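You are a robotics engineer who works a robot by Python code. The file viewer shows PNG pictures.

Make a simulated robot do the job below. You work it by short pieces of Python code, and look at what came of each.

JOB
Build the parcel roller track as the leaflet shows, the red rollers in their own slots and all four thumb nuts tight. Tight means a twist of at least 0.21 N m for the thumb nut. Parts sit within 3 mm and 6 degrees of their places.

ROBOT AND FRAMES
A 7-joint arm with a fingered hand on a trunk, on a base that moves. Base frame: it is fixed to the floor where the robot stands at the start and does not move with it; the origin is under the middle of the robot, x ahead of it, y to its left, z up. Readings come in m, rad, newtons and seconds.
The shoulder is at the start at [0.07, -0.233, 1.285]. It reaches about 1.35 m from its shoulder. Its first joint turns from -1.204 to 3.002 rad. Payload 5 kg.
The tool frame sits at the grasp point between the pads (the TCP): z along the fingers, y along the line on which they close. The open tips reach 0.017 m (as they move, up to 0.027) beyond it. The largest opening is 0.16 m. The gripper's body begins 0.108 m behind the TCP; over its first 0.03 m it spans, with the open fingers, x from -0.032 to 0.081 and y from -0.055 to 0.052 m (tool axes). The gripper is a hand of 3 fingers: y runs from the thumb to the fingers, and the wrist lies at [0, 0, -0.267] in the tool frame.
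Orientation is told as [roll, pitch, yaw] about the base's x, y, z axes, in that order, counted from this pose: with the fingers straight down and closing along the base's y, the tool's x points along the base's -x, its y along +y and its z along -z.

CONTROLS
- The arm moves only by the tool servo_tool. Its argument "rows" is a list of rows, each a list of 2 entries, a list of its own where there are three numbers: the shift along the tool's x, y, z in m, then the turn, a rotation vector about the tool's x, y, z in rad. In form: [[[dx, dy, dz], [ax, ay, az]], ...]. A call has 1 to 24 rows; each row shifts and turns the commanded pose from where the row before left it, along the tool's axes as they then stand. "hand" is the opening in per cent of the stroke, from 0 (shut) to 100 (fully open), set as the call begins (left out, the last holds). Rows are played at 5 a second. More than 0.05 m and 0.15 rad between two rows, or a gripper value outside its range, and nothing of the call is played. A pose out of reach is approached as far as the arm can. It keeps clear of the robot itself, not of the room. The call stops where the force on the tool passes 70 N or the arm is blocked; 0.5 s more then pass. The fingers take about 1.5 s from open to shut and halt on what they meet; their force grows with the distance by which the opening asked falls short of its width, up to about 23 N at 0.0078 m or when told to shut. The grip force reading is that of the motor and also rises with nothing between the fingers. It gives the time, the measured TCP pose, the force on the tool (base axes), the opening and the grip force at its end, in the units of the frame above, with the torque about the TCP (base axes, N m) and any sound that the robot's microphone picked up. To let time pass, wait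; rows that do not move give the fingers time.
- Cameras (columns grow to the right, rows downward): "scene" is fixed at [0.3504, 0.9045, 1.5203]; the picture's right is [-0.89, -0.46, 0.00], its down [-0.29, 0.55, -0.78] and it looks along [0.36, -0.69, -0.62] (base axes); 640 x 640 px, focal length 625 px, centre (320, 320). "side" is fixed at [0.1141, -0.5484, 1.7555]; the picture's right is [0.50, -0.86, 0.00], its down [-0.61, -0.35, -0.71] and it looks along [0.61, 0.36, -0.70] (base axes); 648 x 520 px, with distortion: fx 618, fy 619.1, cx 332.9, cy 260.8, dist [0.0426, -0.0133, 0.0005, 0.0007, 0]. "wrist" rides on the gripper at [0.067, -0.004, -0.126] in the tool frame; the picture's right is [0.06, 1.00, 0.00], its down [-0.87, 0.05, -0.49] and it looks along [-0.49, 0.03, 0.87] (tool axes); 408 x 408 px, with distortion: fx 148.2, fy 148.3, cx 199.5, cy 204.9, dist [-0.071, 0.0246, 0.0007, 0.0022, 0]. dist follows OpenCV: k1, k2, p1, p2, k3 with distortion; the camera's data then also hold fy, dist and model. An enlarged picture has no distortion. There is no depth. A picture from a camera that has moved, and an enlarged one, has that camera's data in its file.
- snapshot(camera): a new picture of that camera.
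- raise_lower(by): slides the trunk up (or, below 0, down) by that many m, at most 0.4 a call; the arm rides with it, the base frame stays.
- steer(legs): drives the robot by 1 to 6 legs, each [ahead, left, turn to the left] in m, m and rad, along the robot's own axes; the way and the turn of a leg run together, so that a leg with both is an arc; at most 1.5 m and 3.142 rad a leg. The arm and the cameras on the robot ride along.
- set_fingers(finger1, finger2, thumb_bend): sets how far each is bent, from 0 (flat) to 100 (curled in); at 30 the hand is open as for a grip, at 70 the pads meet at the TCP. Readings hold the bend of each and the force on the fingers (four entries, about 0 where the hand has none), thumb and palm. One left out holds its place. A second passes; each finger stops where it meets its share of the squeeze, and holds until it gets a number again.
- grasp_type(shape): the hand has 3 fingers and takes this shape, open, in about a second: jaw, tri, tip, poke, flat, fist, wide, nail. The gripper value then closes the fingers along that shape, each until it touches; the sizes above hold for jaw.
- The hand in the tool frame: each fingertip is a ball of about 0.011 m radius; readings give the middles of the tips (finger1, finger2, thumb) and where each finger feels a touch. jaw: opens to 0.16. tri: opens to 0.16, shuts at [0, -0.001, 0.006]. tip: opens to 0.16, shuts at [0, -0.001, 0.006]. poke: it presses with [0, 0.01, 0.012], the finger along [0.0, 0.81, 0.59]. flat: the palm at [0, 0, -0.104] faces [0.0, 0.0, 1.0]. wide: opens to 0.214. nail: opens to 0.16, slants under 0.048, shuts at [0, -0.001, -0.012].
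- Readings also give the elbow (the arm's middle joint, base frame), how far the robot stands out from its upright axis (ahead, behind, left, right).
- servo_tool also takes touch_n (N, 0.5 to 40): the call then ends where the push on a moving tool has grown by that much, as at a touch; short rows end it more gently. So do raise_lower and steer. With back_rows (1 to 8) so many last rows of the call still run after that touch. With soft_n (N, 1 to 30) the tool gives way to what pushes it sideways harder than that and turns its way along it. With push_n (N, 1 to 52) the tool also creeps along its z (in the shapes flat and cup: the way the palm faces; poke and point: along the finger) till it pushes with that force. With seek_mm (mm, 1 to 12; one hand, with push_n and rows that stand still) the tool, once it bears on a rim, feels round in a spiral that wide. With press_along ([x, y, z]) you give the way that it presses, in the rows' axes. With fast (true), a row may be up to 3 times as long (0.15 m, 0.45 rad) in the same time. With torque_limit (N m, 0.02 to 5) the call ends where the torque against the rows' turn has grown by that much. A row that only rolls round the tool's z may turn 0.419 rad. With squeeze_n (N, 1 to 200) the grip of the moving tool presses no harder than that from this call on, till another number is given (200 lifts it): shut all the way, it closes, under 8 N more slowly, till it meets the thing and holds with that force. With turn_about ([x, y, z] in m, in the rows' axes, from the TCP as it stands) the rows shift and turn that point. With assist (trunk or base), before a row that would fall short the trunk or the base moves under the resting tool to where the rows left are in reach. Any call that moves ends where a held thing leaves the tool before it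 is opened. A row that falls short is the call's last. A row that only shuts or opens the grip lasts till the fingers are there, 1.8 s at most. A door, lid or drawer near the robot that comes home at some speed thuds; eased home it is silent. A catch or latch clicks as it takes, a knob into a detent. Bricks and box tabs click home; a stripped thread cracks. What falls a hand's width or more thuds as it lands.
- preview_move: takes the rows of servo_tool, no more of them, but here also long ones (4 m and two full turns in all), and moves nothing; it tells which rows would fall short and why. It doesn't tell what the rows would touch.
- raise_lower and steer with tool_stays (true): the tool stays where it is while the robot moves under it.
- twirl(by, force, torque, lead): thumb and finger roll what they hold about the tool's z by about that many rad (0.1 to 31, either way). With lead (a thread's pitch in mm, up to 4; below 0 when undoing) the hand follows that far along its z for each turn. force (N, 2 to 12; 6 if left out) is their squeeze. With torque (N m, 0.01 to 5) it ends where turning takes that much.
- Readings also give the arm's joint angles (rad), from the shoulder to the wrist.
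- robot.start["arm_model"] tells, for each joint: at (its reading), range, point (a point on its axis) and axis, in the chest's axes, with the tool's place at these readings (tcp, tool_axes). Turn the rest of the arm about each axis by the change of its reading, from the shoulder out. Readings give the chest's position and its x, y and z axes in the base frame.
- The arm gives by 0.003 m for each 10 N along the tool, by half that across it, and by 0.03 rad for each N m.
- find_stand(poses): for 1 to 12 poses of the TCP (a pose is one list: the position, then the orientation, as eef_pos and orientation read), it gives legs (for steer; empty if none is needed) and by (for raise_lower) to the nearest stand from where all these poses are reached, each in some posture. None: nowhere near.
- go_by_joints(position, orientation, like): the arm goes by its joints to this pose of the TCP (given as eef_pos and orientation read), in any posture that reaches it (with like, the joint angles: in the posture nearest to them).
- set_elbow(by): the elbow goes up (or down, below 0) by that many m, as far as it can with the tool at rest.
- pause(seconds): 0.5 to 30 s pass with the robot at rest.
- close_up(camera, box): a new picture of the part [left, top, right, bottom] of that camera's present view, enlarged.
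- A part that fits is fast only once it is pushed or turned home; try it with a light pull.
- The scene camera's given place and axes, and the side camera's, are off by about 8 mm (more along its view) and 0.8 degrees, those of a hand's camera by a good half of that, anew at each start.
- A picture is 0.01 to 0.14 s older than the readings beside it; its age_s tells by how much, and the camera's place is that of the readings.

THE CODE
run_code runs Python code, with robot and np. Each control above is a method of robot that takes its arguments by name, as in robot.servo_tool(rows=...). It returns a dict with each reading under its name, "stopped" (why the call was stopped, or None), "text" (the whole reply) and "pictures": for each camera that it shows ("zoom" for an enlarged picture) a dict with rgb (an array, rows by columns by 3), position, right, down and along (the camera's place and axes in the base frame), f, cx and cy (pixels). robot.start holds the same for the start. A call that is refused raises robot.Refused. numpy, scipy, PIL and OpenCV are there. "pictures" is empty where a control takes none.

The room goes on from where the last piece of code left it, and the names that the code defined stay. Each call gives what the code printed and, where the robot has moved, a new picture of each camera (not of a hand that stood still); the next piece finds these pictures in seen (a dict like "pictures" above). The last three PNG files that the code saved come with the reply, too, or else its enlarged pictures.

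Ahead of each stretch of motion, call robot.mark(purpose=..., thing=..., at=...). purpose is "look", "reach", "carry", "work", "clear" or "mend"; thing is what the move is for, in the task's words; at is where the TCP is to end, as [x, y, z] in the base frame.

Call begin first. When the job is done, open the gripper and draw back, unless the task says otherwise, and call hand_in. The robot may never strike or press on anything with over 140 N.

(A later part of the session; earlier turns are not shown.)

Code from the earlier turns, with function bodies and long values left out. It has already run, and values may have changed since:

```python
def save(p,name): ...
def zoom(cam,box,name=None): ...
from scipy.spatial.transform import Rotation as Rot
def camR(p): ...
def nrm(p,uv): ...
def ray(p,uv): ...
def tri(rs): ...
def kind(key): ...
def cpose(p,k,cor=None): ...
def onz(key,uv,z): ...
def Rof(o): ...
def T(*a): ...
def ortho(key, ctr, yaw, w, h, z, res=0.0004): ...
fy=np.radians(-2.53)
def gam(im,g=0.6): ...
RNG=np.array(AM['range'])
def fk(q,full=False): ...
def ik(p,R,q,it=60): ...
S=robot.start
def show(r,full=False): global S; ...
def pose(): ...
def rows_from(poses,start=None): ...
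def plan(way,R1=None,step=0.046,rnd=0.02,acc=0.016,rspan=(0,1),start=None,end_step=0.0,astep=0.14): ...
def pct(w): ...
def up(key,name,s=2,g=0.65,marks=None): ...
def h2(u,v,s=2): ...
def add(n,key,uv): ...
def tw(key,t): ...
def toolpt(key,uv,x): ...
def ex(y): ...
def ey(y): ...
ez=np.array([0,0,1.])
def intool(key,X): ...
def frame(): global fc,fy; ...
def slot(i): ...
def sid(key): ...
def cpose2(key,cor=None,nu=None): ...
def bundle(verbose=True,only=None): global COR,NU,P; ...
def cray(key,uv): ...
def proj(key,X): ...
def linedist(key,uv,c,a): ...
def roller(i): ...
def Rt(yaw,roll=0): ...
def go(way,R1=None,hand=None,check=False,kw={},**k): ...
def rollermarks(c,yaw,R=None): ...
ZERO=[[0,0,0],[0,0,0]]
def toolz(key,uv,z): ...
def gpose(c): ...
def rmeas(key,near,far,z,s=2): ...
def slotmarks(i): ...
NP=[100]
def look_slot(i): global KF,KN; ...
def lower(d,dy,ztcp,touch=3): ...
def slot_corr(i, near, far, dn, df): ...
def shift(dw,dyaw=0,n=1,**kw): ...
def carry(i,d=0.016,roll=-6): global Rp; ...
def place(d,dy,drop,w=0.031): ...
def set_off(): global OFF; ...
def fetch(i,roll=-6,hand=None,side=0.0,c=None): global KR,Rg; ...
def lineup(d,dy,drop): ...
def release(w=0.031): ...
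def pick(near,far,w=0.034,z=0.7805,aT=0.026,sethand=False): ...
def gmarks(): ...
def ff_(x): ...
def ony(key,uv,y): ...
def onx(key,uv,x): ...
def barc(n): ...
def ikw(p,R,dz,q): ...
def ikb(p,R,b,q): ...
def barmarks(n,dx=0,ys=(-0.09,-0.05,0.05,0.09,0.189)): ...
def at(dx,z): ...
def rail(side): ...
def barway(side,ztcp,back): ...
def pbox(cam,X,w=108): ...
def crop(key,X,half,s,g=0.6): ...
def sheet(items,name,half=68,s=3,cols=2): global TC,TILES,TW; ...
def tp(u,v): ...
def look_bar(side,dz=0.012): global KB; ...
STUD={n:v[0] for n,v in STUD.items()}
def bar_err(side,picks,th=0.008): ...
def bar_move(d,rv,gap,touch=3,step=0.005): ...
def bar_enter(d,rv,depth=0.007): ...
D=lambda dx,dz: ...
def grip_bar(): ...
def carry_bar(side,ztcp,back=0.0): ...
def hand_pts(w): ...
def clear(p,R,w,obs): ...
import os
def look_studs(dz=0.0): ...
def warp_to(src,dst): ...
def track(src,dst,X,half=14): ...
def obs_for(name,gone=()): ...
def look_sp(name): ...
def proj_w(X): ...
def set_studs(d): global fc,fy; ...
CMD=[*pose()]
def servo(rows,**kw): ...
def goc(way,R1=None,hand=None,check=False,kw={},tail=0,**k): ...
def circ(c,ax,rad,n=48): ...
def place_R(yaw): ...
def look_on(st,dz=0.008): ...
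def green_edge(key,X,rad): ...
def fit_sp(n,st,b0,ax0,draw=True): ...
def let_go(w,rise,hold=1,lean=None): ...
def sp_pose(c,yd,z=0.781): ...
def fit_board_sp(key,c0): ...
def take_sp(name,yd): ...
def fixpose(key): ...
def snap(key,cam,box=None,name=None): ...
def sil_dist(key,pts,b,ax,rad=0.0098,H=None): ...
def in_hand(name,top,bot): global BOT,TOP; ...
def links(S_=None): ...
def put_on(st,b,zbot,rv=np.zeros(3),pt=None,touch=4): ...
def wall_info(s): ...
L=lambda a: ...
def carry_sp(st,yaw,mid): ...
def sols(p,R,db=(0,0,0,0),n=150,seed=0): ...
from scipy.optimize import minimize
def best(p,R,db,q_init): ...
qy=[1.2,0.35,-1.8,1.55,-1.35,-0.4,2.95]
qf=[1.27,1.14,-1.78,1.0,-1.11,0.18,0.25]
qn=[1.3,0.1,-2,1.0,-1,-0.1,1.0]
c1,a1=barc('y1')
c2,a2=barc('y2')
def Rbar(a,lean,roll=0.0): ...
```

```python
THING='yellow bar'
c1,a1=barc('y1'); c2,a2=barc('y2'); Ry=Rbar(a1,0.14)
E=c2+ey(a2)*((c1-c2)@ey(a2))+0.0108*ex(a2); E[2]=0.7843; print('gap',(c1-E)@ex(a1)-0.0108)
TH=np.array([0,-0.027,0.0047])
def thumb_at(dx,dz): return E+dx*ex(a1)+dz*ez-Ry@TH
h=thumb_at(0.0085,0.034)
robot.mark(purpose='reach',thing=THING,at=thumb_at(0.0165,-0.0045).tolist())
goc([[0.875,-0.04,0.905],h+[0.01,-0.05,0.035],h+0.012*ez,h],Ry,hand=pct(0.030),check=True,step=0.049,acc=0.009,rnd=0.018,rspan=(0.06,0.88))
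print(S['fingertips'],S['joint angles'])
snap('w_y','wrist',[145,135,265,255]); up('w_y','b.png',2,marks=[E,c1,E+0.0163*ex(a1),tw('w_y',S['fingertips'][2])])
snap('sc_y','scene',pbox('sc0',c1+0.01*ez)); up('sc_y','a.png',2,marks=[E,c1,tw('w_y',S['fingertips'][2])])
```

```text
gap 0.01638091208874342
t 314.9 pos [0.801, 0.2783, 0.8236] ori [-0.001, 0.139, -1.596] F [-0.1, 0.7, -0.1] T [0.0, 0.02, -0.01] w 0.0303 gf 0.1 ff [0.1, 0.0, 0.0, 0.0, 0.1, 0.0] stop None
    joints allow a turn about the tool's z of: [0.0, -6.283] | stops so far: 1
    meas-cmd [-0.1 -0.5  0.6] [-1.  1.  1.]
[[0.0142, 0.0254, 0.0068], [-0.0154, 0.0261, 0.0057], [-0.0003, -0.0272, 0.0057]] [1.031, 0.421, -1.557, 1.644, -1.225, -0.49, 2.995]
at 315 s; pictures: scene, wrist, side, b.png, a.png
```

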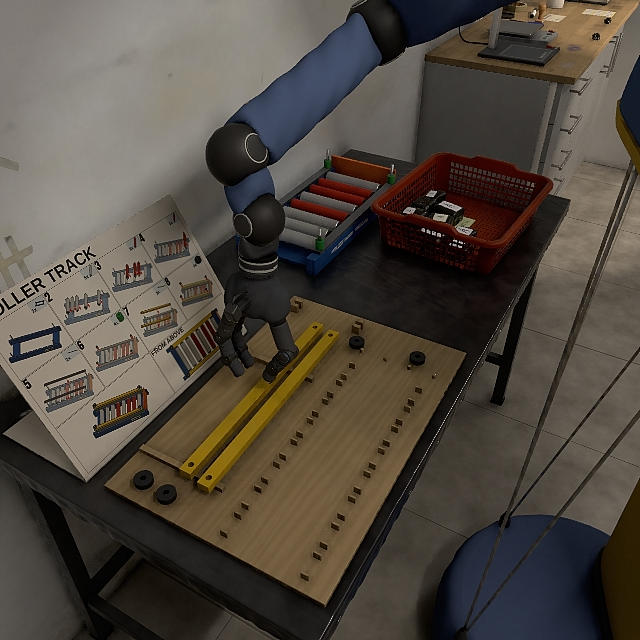

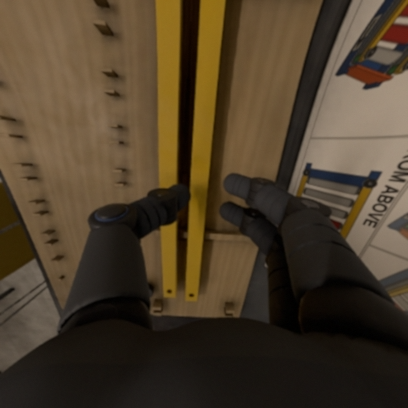

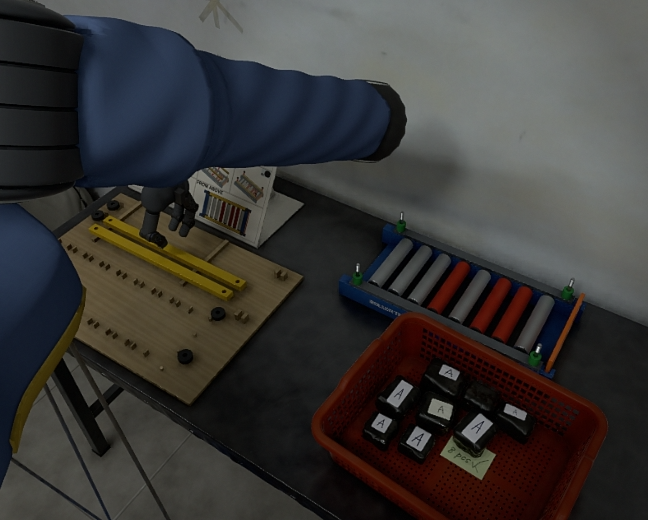

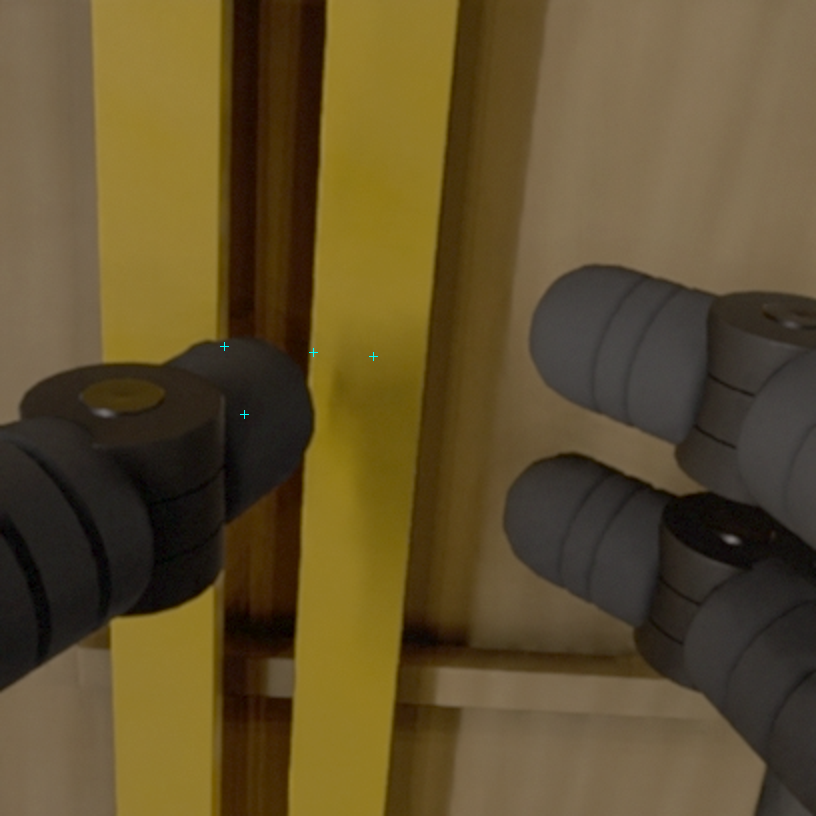

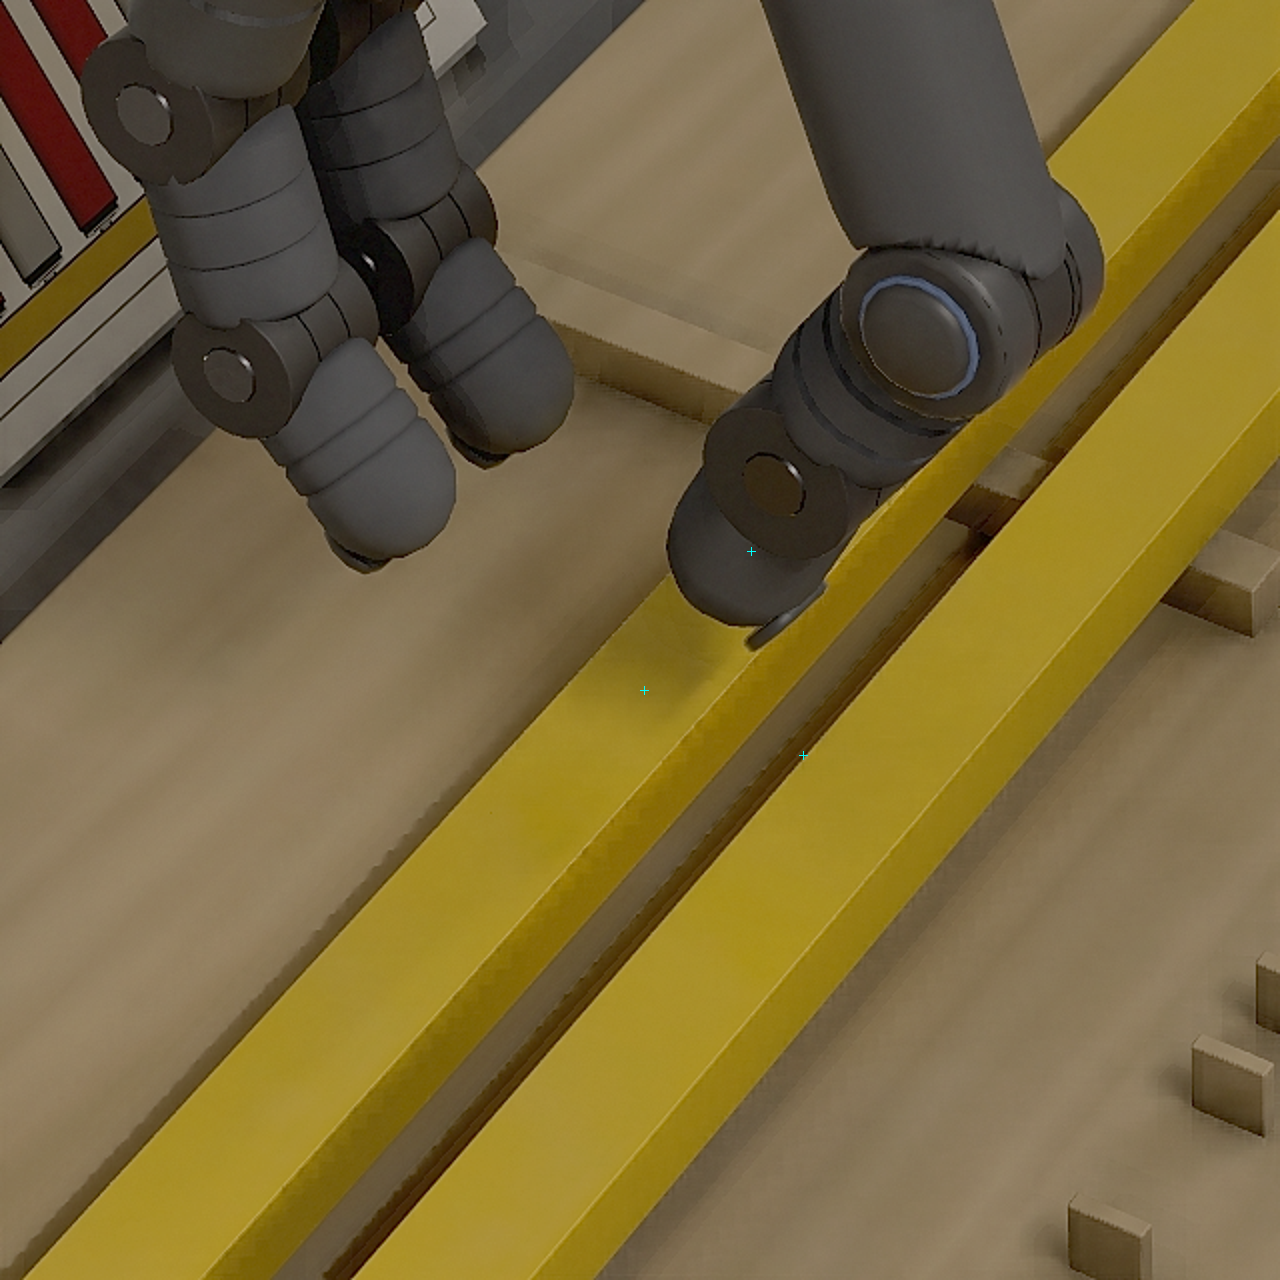

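```python
pts=[(0.0085,0.030),(0.0085,0.025),(0.0085,0.020),(0.0085,0.015),(0.0086,0.011),(0.0098,0.0088),(0.0135,0.008),(0.0175,0.0075),(0.021,0.0072),(0.0195,0.005),(0.0172,0.0015),(0.0165,-0.0025),(0.0165,-0.0045)]
r=servo(rows_from([(thumb_at(*a),Ry) for a in pts],tuple(CMD)),touch_n=7)
snap('w_y','wrist',[145,135,265,255]); up('w_y','b.png',2,marks=[E,c1])
if not r['stopped']:
    r=servo([ZERO,ZERO],hand=0,squeeze_n=18)
    if r['finger forces'][4]<11: r=servo([ZERO,ZERO])
    print(S['fingertips'])
snap('sc_y','scene',pbox('sc0',c1+0.01*ez)); up('sc_y','a.png',2,marks=[E,c1])
```

```text
t 317.8 pos [0.8111, 0.2781, 0.8003] ori [-0.003, 0.143, -1.595] F [1.5, 1.3, 1.8] T [0.02, 0.05, -0.03] w 0.0285 gf 0.0 ff [0.0, 0.0, 0.1, 0.0, 2.7, 0.0] stop stopped in row 12: the force on the tool changed by as much as was asked; the commanded pose now lies on the row's line, as far along as the tool got
    touch: [-, -, [-0.0023, -0.0258, 0.0162]] | joints allow a turn about the tool's z of: [0.175, -6.283] | stops so far: 1 | stopped in row 12: the force on the tool changed by as much as was asked; the commanded pose now lies on the row's line, as far along as the tool got
at 318 s; pictures: scene, wrist, side, b.png, a.png
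```

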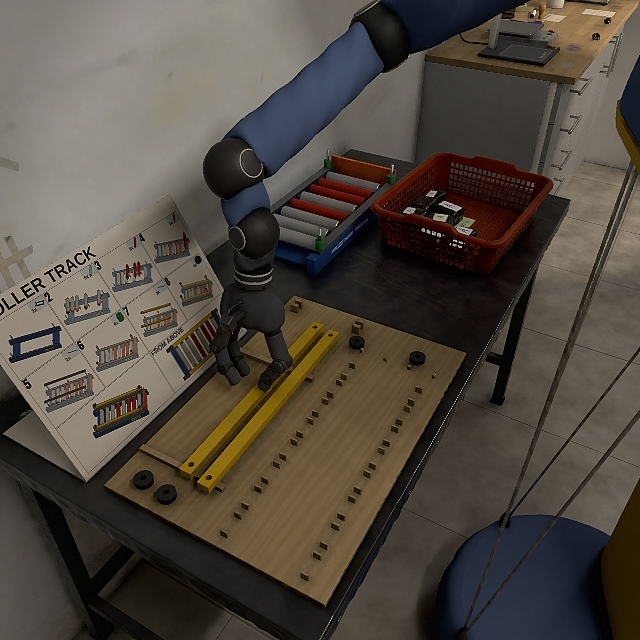

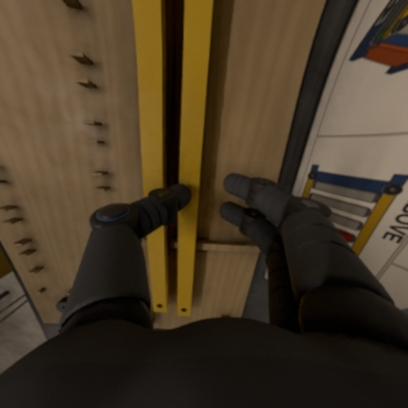

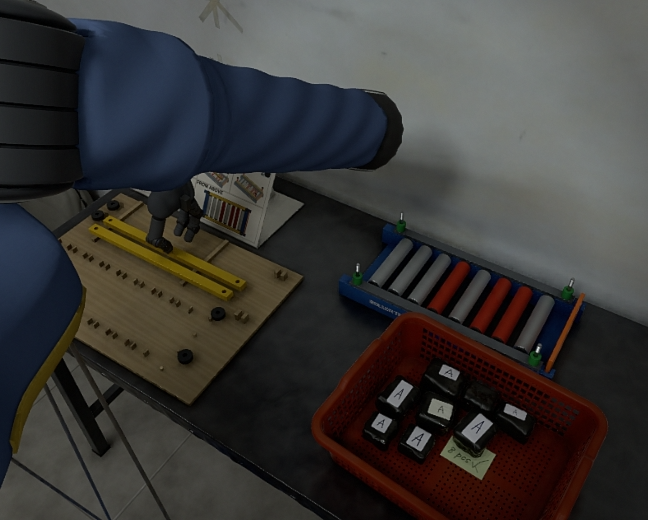

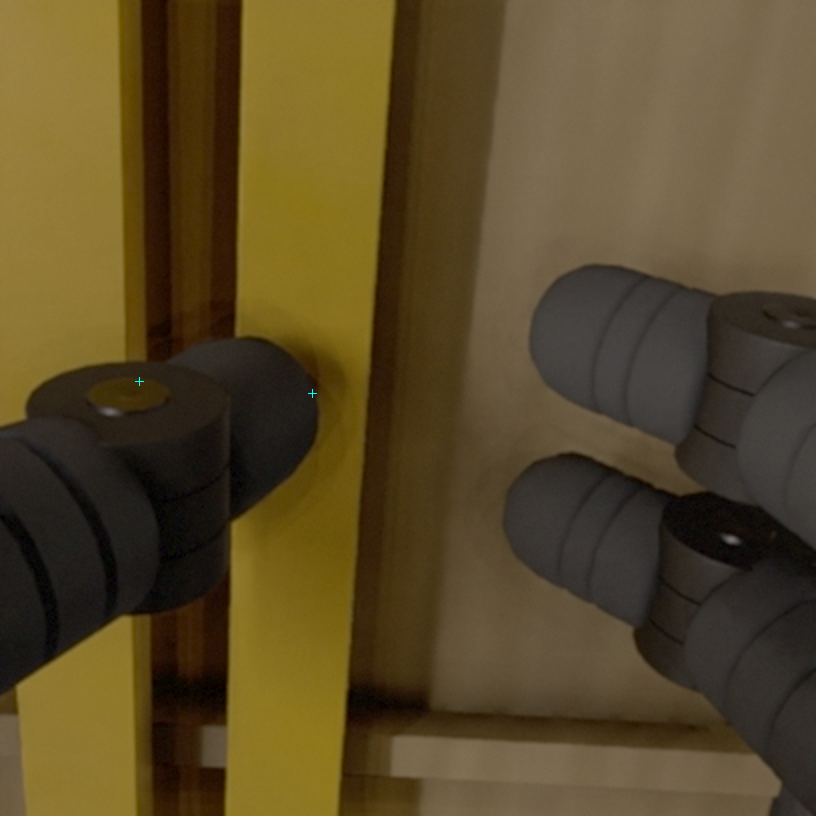

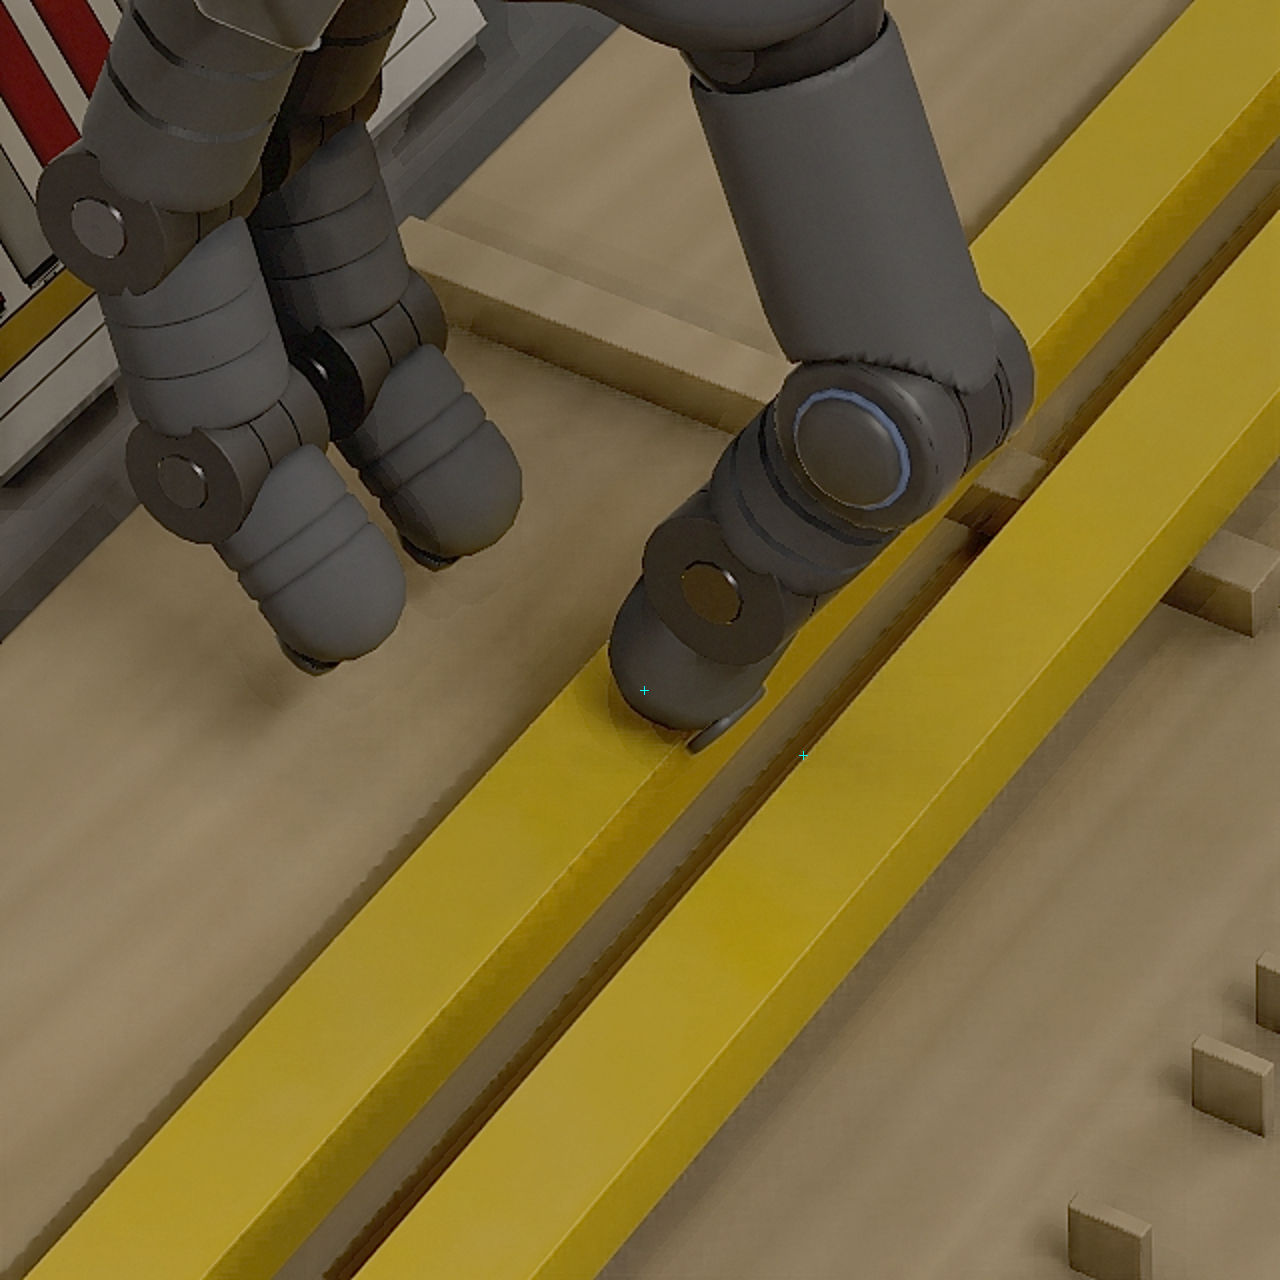

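```python
robot.mark(purpose='mend',thing=THING,at=thumb_at(0.0085,0.007).tolist())
def thumb_now(key):
    t=tw(key,S['fingertips'][2]); return np.round(np.array([(t-E)@ex(a1),t[2]-E[2]])*1000,1)
print(thumb_now('w_y'))
p,R=CMD
pts=[(-0.003,0.001),(-0.007,0.001),(-0.0095,0),(-0.0100,-0.0015),(-0.0100,-0.003),(-0.0100,-0.0045),(-0.0100,-0.0055)]
r=servo(rows_from([(p+a*ex(a1)+b_*ez,R) for a,b_ in pts],tuple(CMD)),touch_n=4)
snap('w_y','wrist',[145,135,265,255]); up('w_y','b.png',2,marks=[E,c1]); print(thumb_now('w_y'),S['fingertips'])
snap('sc_y','scene',pbox('sc0',E+0.01*ez,60)); up('sc_y','a.png',2,marks=[E,c1])
```

```text
[18.4 11.6]
t 319.7 pos [0.8007, 0.2775, 0.7932] ori [-0.002, 0.141, -1.594] F [-0.6, 0.5, 0.7] T [0.01, -0.02, -0.01] w 0.0295 gf 0.1 ff [0.0, 0.0, 0.0, 0.0, 1.4, 0.1] stop None
    touch: [-, -, [-0.0013, -0.0256, 0.0104]] | joints allow a turn about the tool's z of: [0.175, -6.283] | stops so far: 1
    meas-cmd [-0.4 -0.9 -1.6] [-2. -1.  1.]
[7.7 3.6] [[0.0142, 0.0254, 0.0068], [-0.0154, 0.0261, 0.0057], [0.0003, -0.0275, 0.0056]]
at 320 s; pictures: scene, wrist, side, b.png, a.png
```

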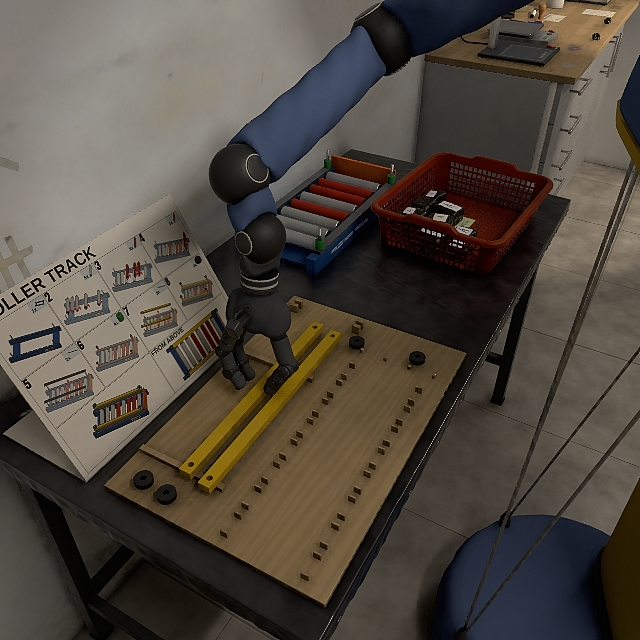

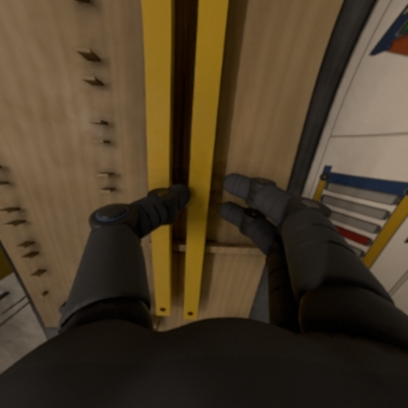

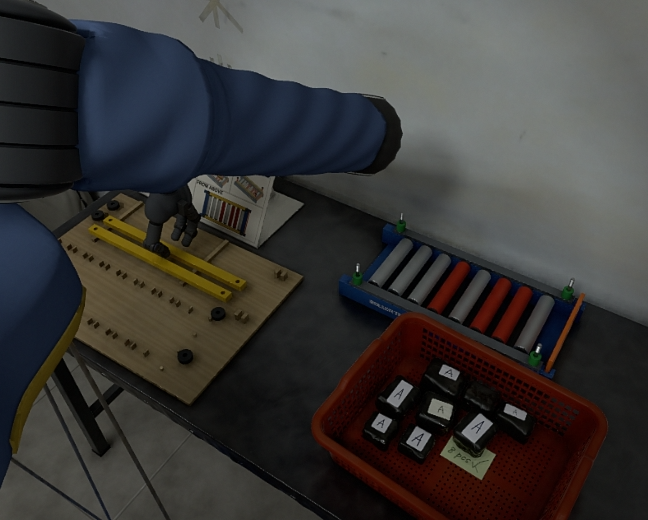

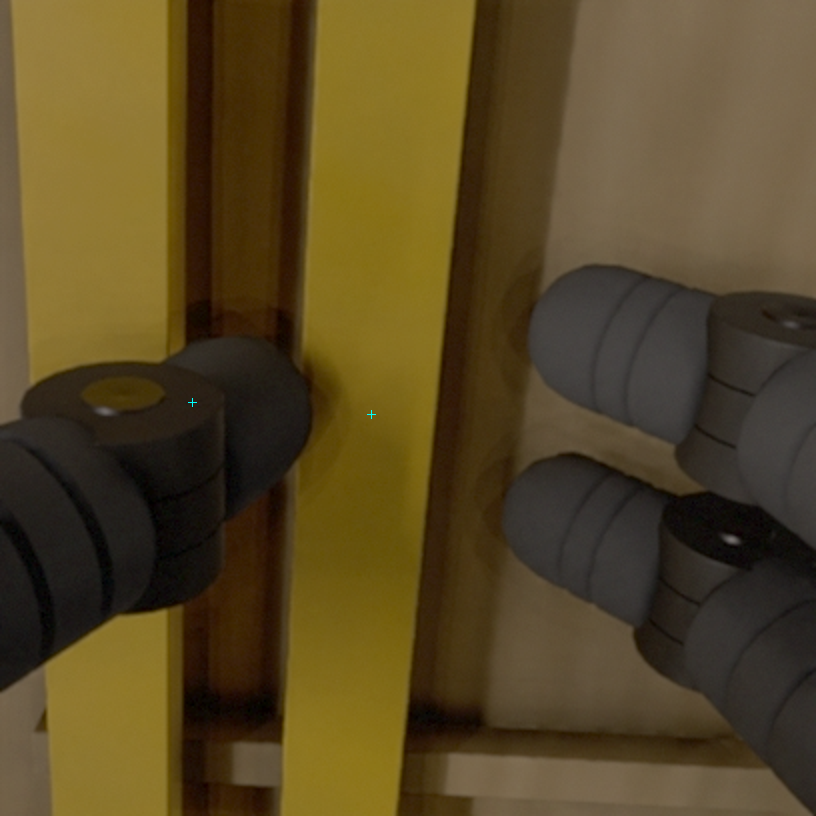

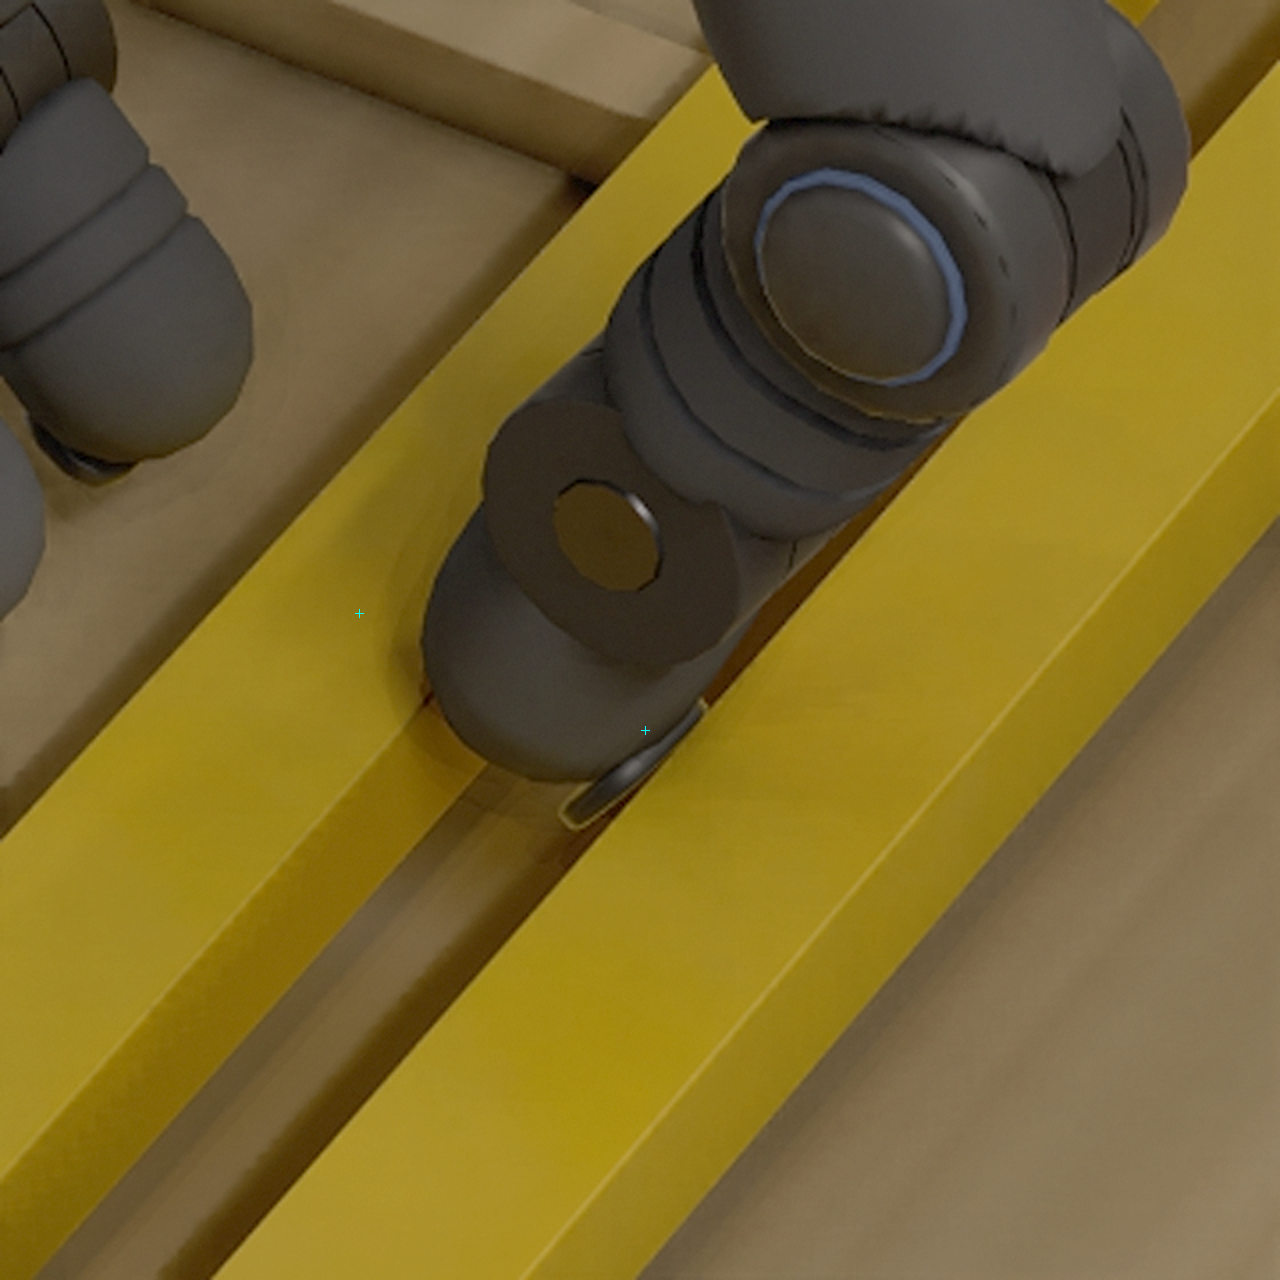

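```python
p,R=CMD
robot.mark(purpose='reach',thing=THING,at=(p+0.007*ex(a1)-0.0085*ez).tolist())
pts=[(0.003,-0.0003),(0.006,-0.0012),(0.0075,-0.0035),(0.0075,-0.0062),(0.0075,-0.0087)]
r=servo(rows_from([(p+a*ex(a1)+b_*ez,R) for a,b_ in pts],tuple(CMD)),touch_n=7)
snap('w_y','wrist',[145,135,265,255]); print(thumb_now('w_y'))
if not r['stopped']:
    r=servo([ZERO,ZERO],hand=0,squeeze_n=18)
    if r['finger forces'][4]<11: r=servo([ZERO,ZERO])
    print(S['fingertips'])
snap('w_y','wrist',[145,135,265,255]); up('w_y','b.png',2,marks=[E,c1])
snap('sc_y','scene',pbox('sc0',c1+0.01*ez)); up('sc_y','a.png',2,marks=[E,c1])
```

```text
t 321.2 pos [0.8076, 0.2777, 0.7842] ori [0.0, 0.141, -1.595] F [-0.8, -0.2, -0.3] T [-0.05, 0.01, -0.03] w 0.0305 gf 0.1 ff [0.1, 0.1, 0.1, 0.1, 0.4, 0.0] stop None
    joints allow a turn about the tool's z of: [0.175, -6.283] | stops so far: 1
    meas-cmd [-1.  -0.5 -1.9] [-2. -3. -0.]
[15.7 -5.1]
t 322.5 pos [0.8073, 0.2776, 0.7842] ori [0.0, 0.141, -1.595] F [0.6, -0.4, -0.4] T [0.0, -0.02, 0.0] w 0.0174 gf 18.3 ff [8.0, 6.9, 0.1, 0.0, 14.9, 0.0] stop None
    mean force: [-0.09, -0.37, 0.13] | touch: [[0.015, 0.0079, 0.0059], [-0.0147, 0.0094, 0.0061], [0.0005, -0.0117, 0.004]] | joints allow a turn about the tool's z of: [0.175, -6.283] | stops so far: 1
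    meas-cmd [-1.3 -0.6 -1.9] [-2. -3. -0.]
[[0.0137, 0.0161, 0.0061], [-0.015, 0.0185, 0.0058], [0.0002, -0.021, 0.0036]]
at 322 s; pictures: scene, wrist, side, b.png, a.png
```

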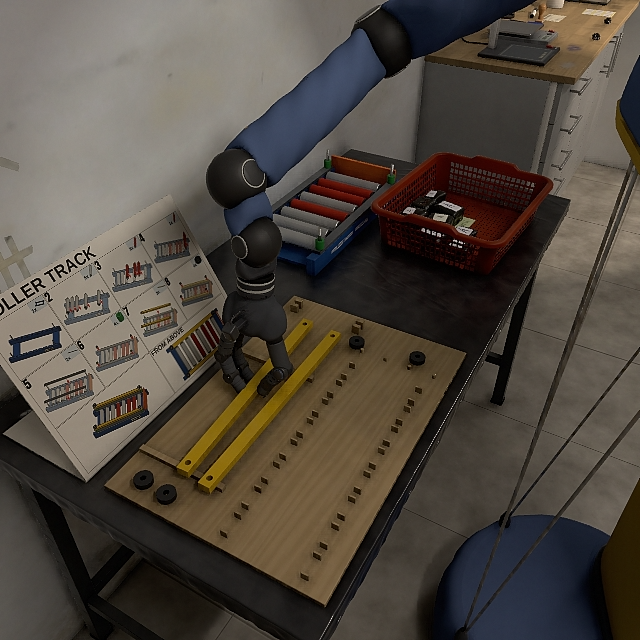

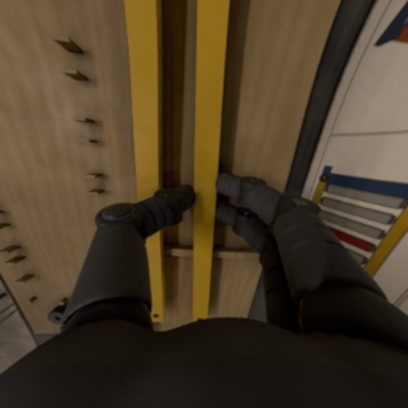

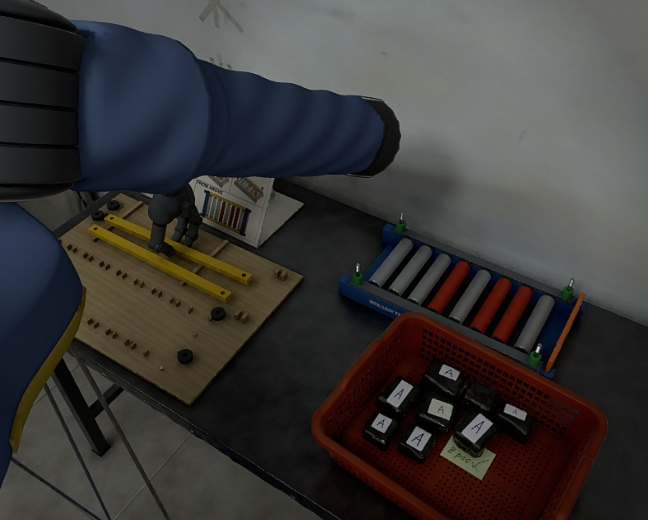

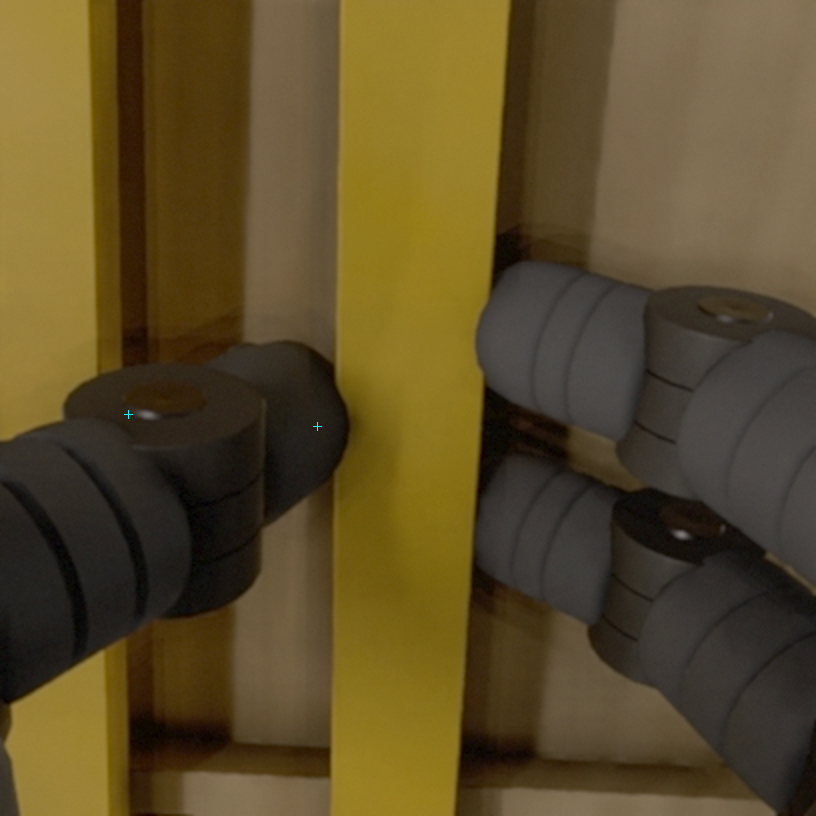

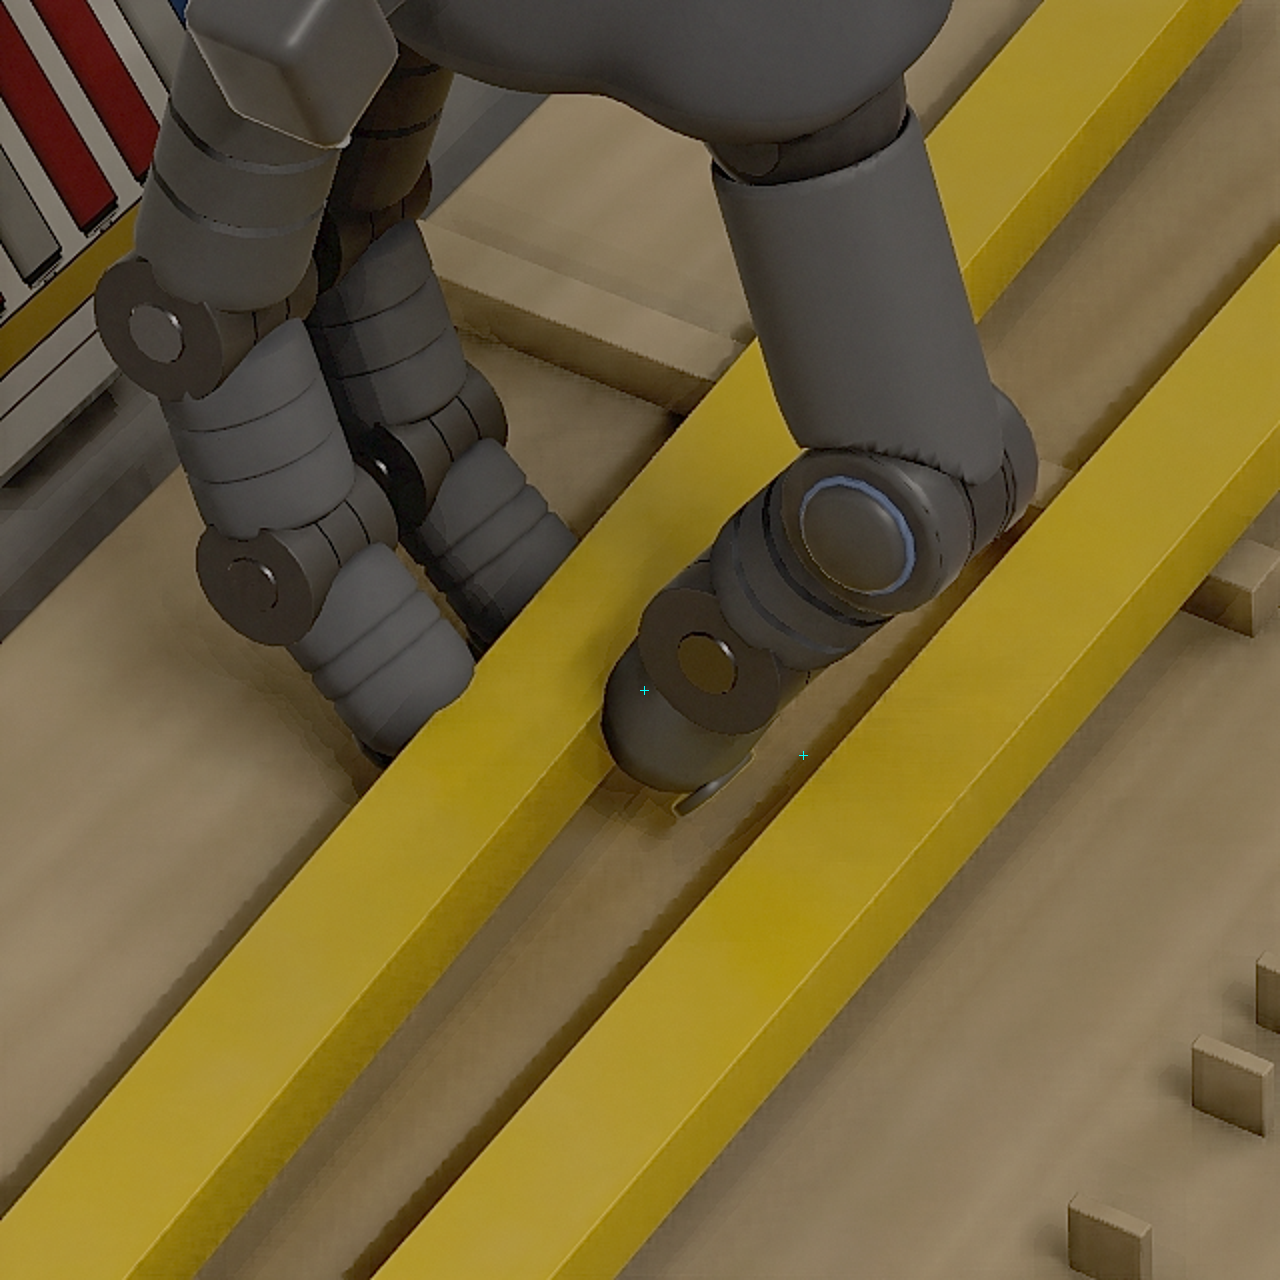

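```python
def look_y(name,guess):
    NP[0]+=1; n=NP[0]; it=[]
    for end,X in zip('LR',guess):
        snap('sc_y%d%s'%(n,end),'scene',pbox('sc0',X)); snap('sd_y%d%s'%(n,end),'side',pbox('sd0',X)); it+=[('sc_y%d%s'%(n,end),X),('sd_y%d%s'%(n,end),X)]
    sheet(it,'a.png',half=150,s=2)
look_y('y1',[P['y1L']-[0.008,0,0],P['y1R']-[0.003,0,0]])
```

```text
at 322 s; pictures: a.png
```

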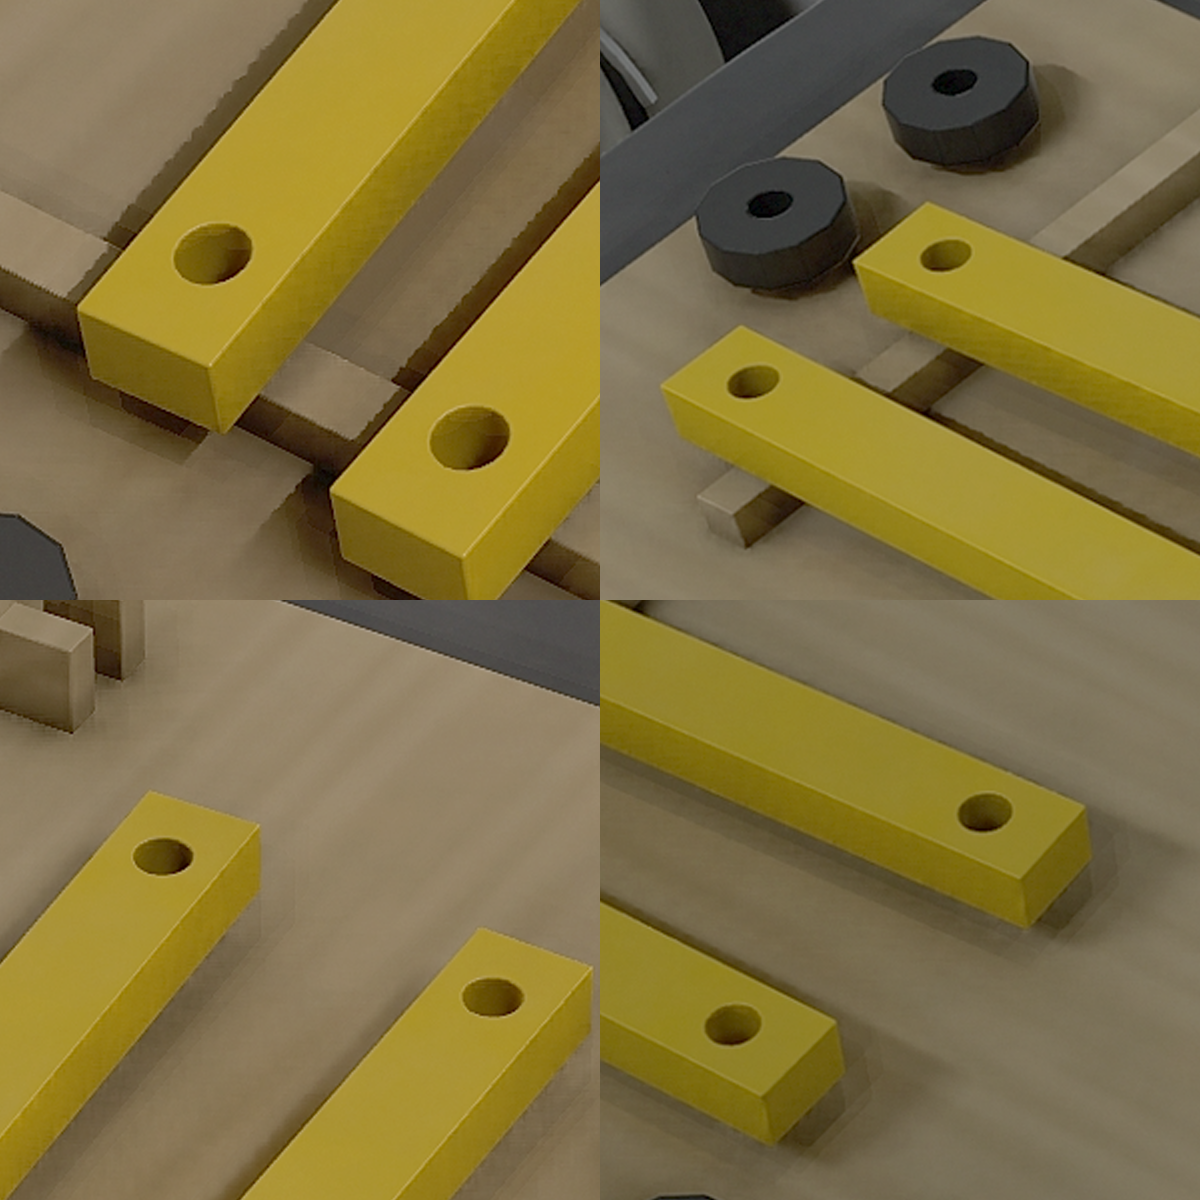

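```python
for k,a,b_ in (('y1L',(213,254),(946,255)),('y2L',(470,438),(753,382)),('y1R',(163,857),(985,812)),('y2R',(493,997),(733,1025))):
    X,e=T(tp(*a),tp(*b_)); print(k,np.round(X,4),e); P[k]=X
def carry_y(name,side,gap,back,roll):
    p,R=CMD; pm=pose()[0]; c,a=barc(name); print('bar in hand',np.round(R.T@(c-pm)*1000,1),'yaw',a)
    D=Rot.from_rotvec(-roll*ey(fy)).as_matrix()@Rot.from_euler('z',fy-a).as_matrix()
    e=rail(side)+(0.0132+gap)*ez-back*ex(fy)-D@(c-pm)
    robot.mark(purpose='carry',thing=THING,at=(e-(gap+0.031)*ez+back*ex(fy)).tolist())
    if side=='F': way=[p+0.035*ez,[p[0]+0.01,0.16,0.89],[0.915,-0.11,0.90],[1.0,-0.25,0.90],[e[0]-0.012,e[1]+0.02,0.897],e]
    else: way=[p+0.035*ez,[p[0]+0.02,0.16,0.89],[e[0]+0.003,-0.08,0.90],[e[0],e[1]+0.02,0.897],e]
    goc(way,D@R,step=0.049,acc=0.008,rnd=0.014,check=True,rspan=(0.15,0.8)); print(e,S['joint angles'])
carry_y('y1','F',0.011,0.008,0.02)
print(wall_info(S))
look_bar('F',dz=0.018); os.remove('b.png')
```

```text
y1L [0.8031 0.4695 0.786 ] [0. 0.]
y2L [0.7582 0.4769 0.7843] [0.1 0.1]
y1R [0.8102 0.0901 0.7838] [0.1 0.1]
y2R [0.746  0.0976 0.7843] [0. 0.]
bar in hand [ 2.2 -0.7 -0.4] yaw 0.018879484103404447
t 327.8 pos [1.0737, -0.3414, 0.8786] ori [0.022, 0.142, -1.645] F [-0.2, 0.2, -0.5] T [0.03, 0.01, 0.01] w 0.0179 gf 18.9 ff [7.9, 6.8, 0.0, 0.1, 14.8, 0.0] stop None
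    touch: [[0.0155, 0.0081, 0.0058], [-0.0151, 0.0098, 0.0059], [0.0008, -0.0111, 0.0039]] | joints allow a turn about the tool's z of: [1.047, -5.411] | stops so far: 1
    meas-cmd [-2.8 -0.9 -0.8] [-2. -5.  3.]
[ 1.0765 -0.3405  0.8794] [1.072, 1.129, -1.449, 1.307, -1.101, -0.009, 2.089]
tcp [ 1.074 -0.341  0.879] j5 d 0.0884 ax.n 0.46 fore.n 0.84 z 1.239 | j6 d 0.0857 ax.n 0.89
at 328 s; pictures: scene, wrist, side, a.png
```

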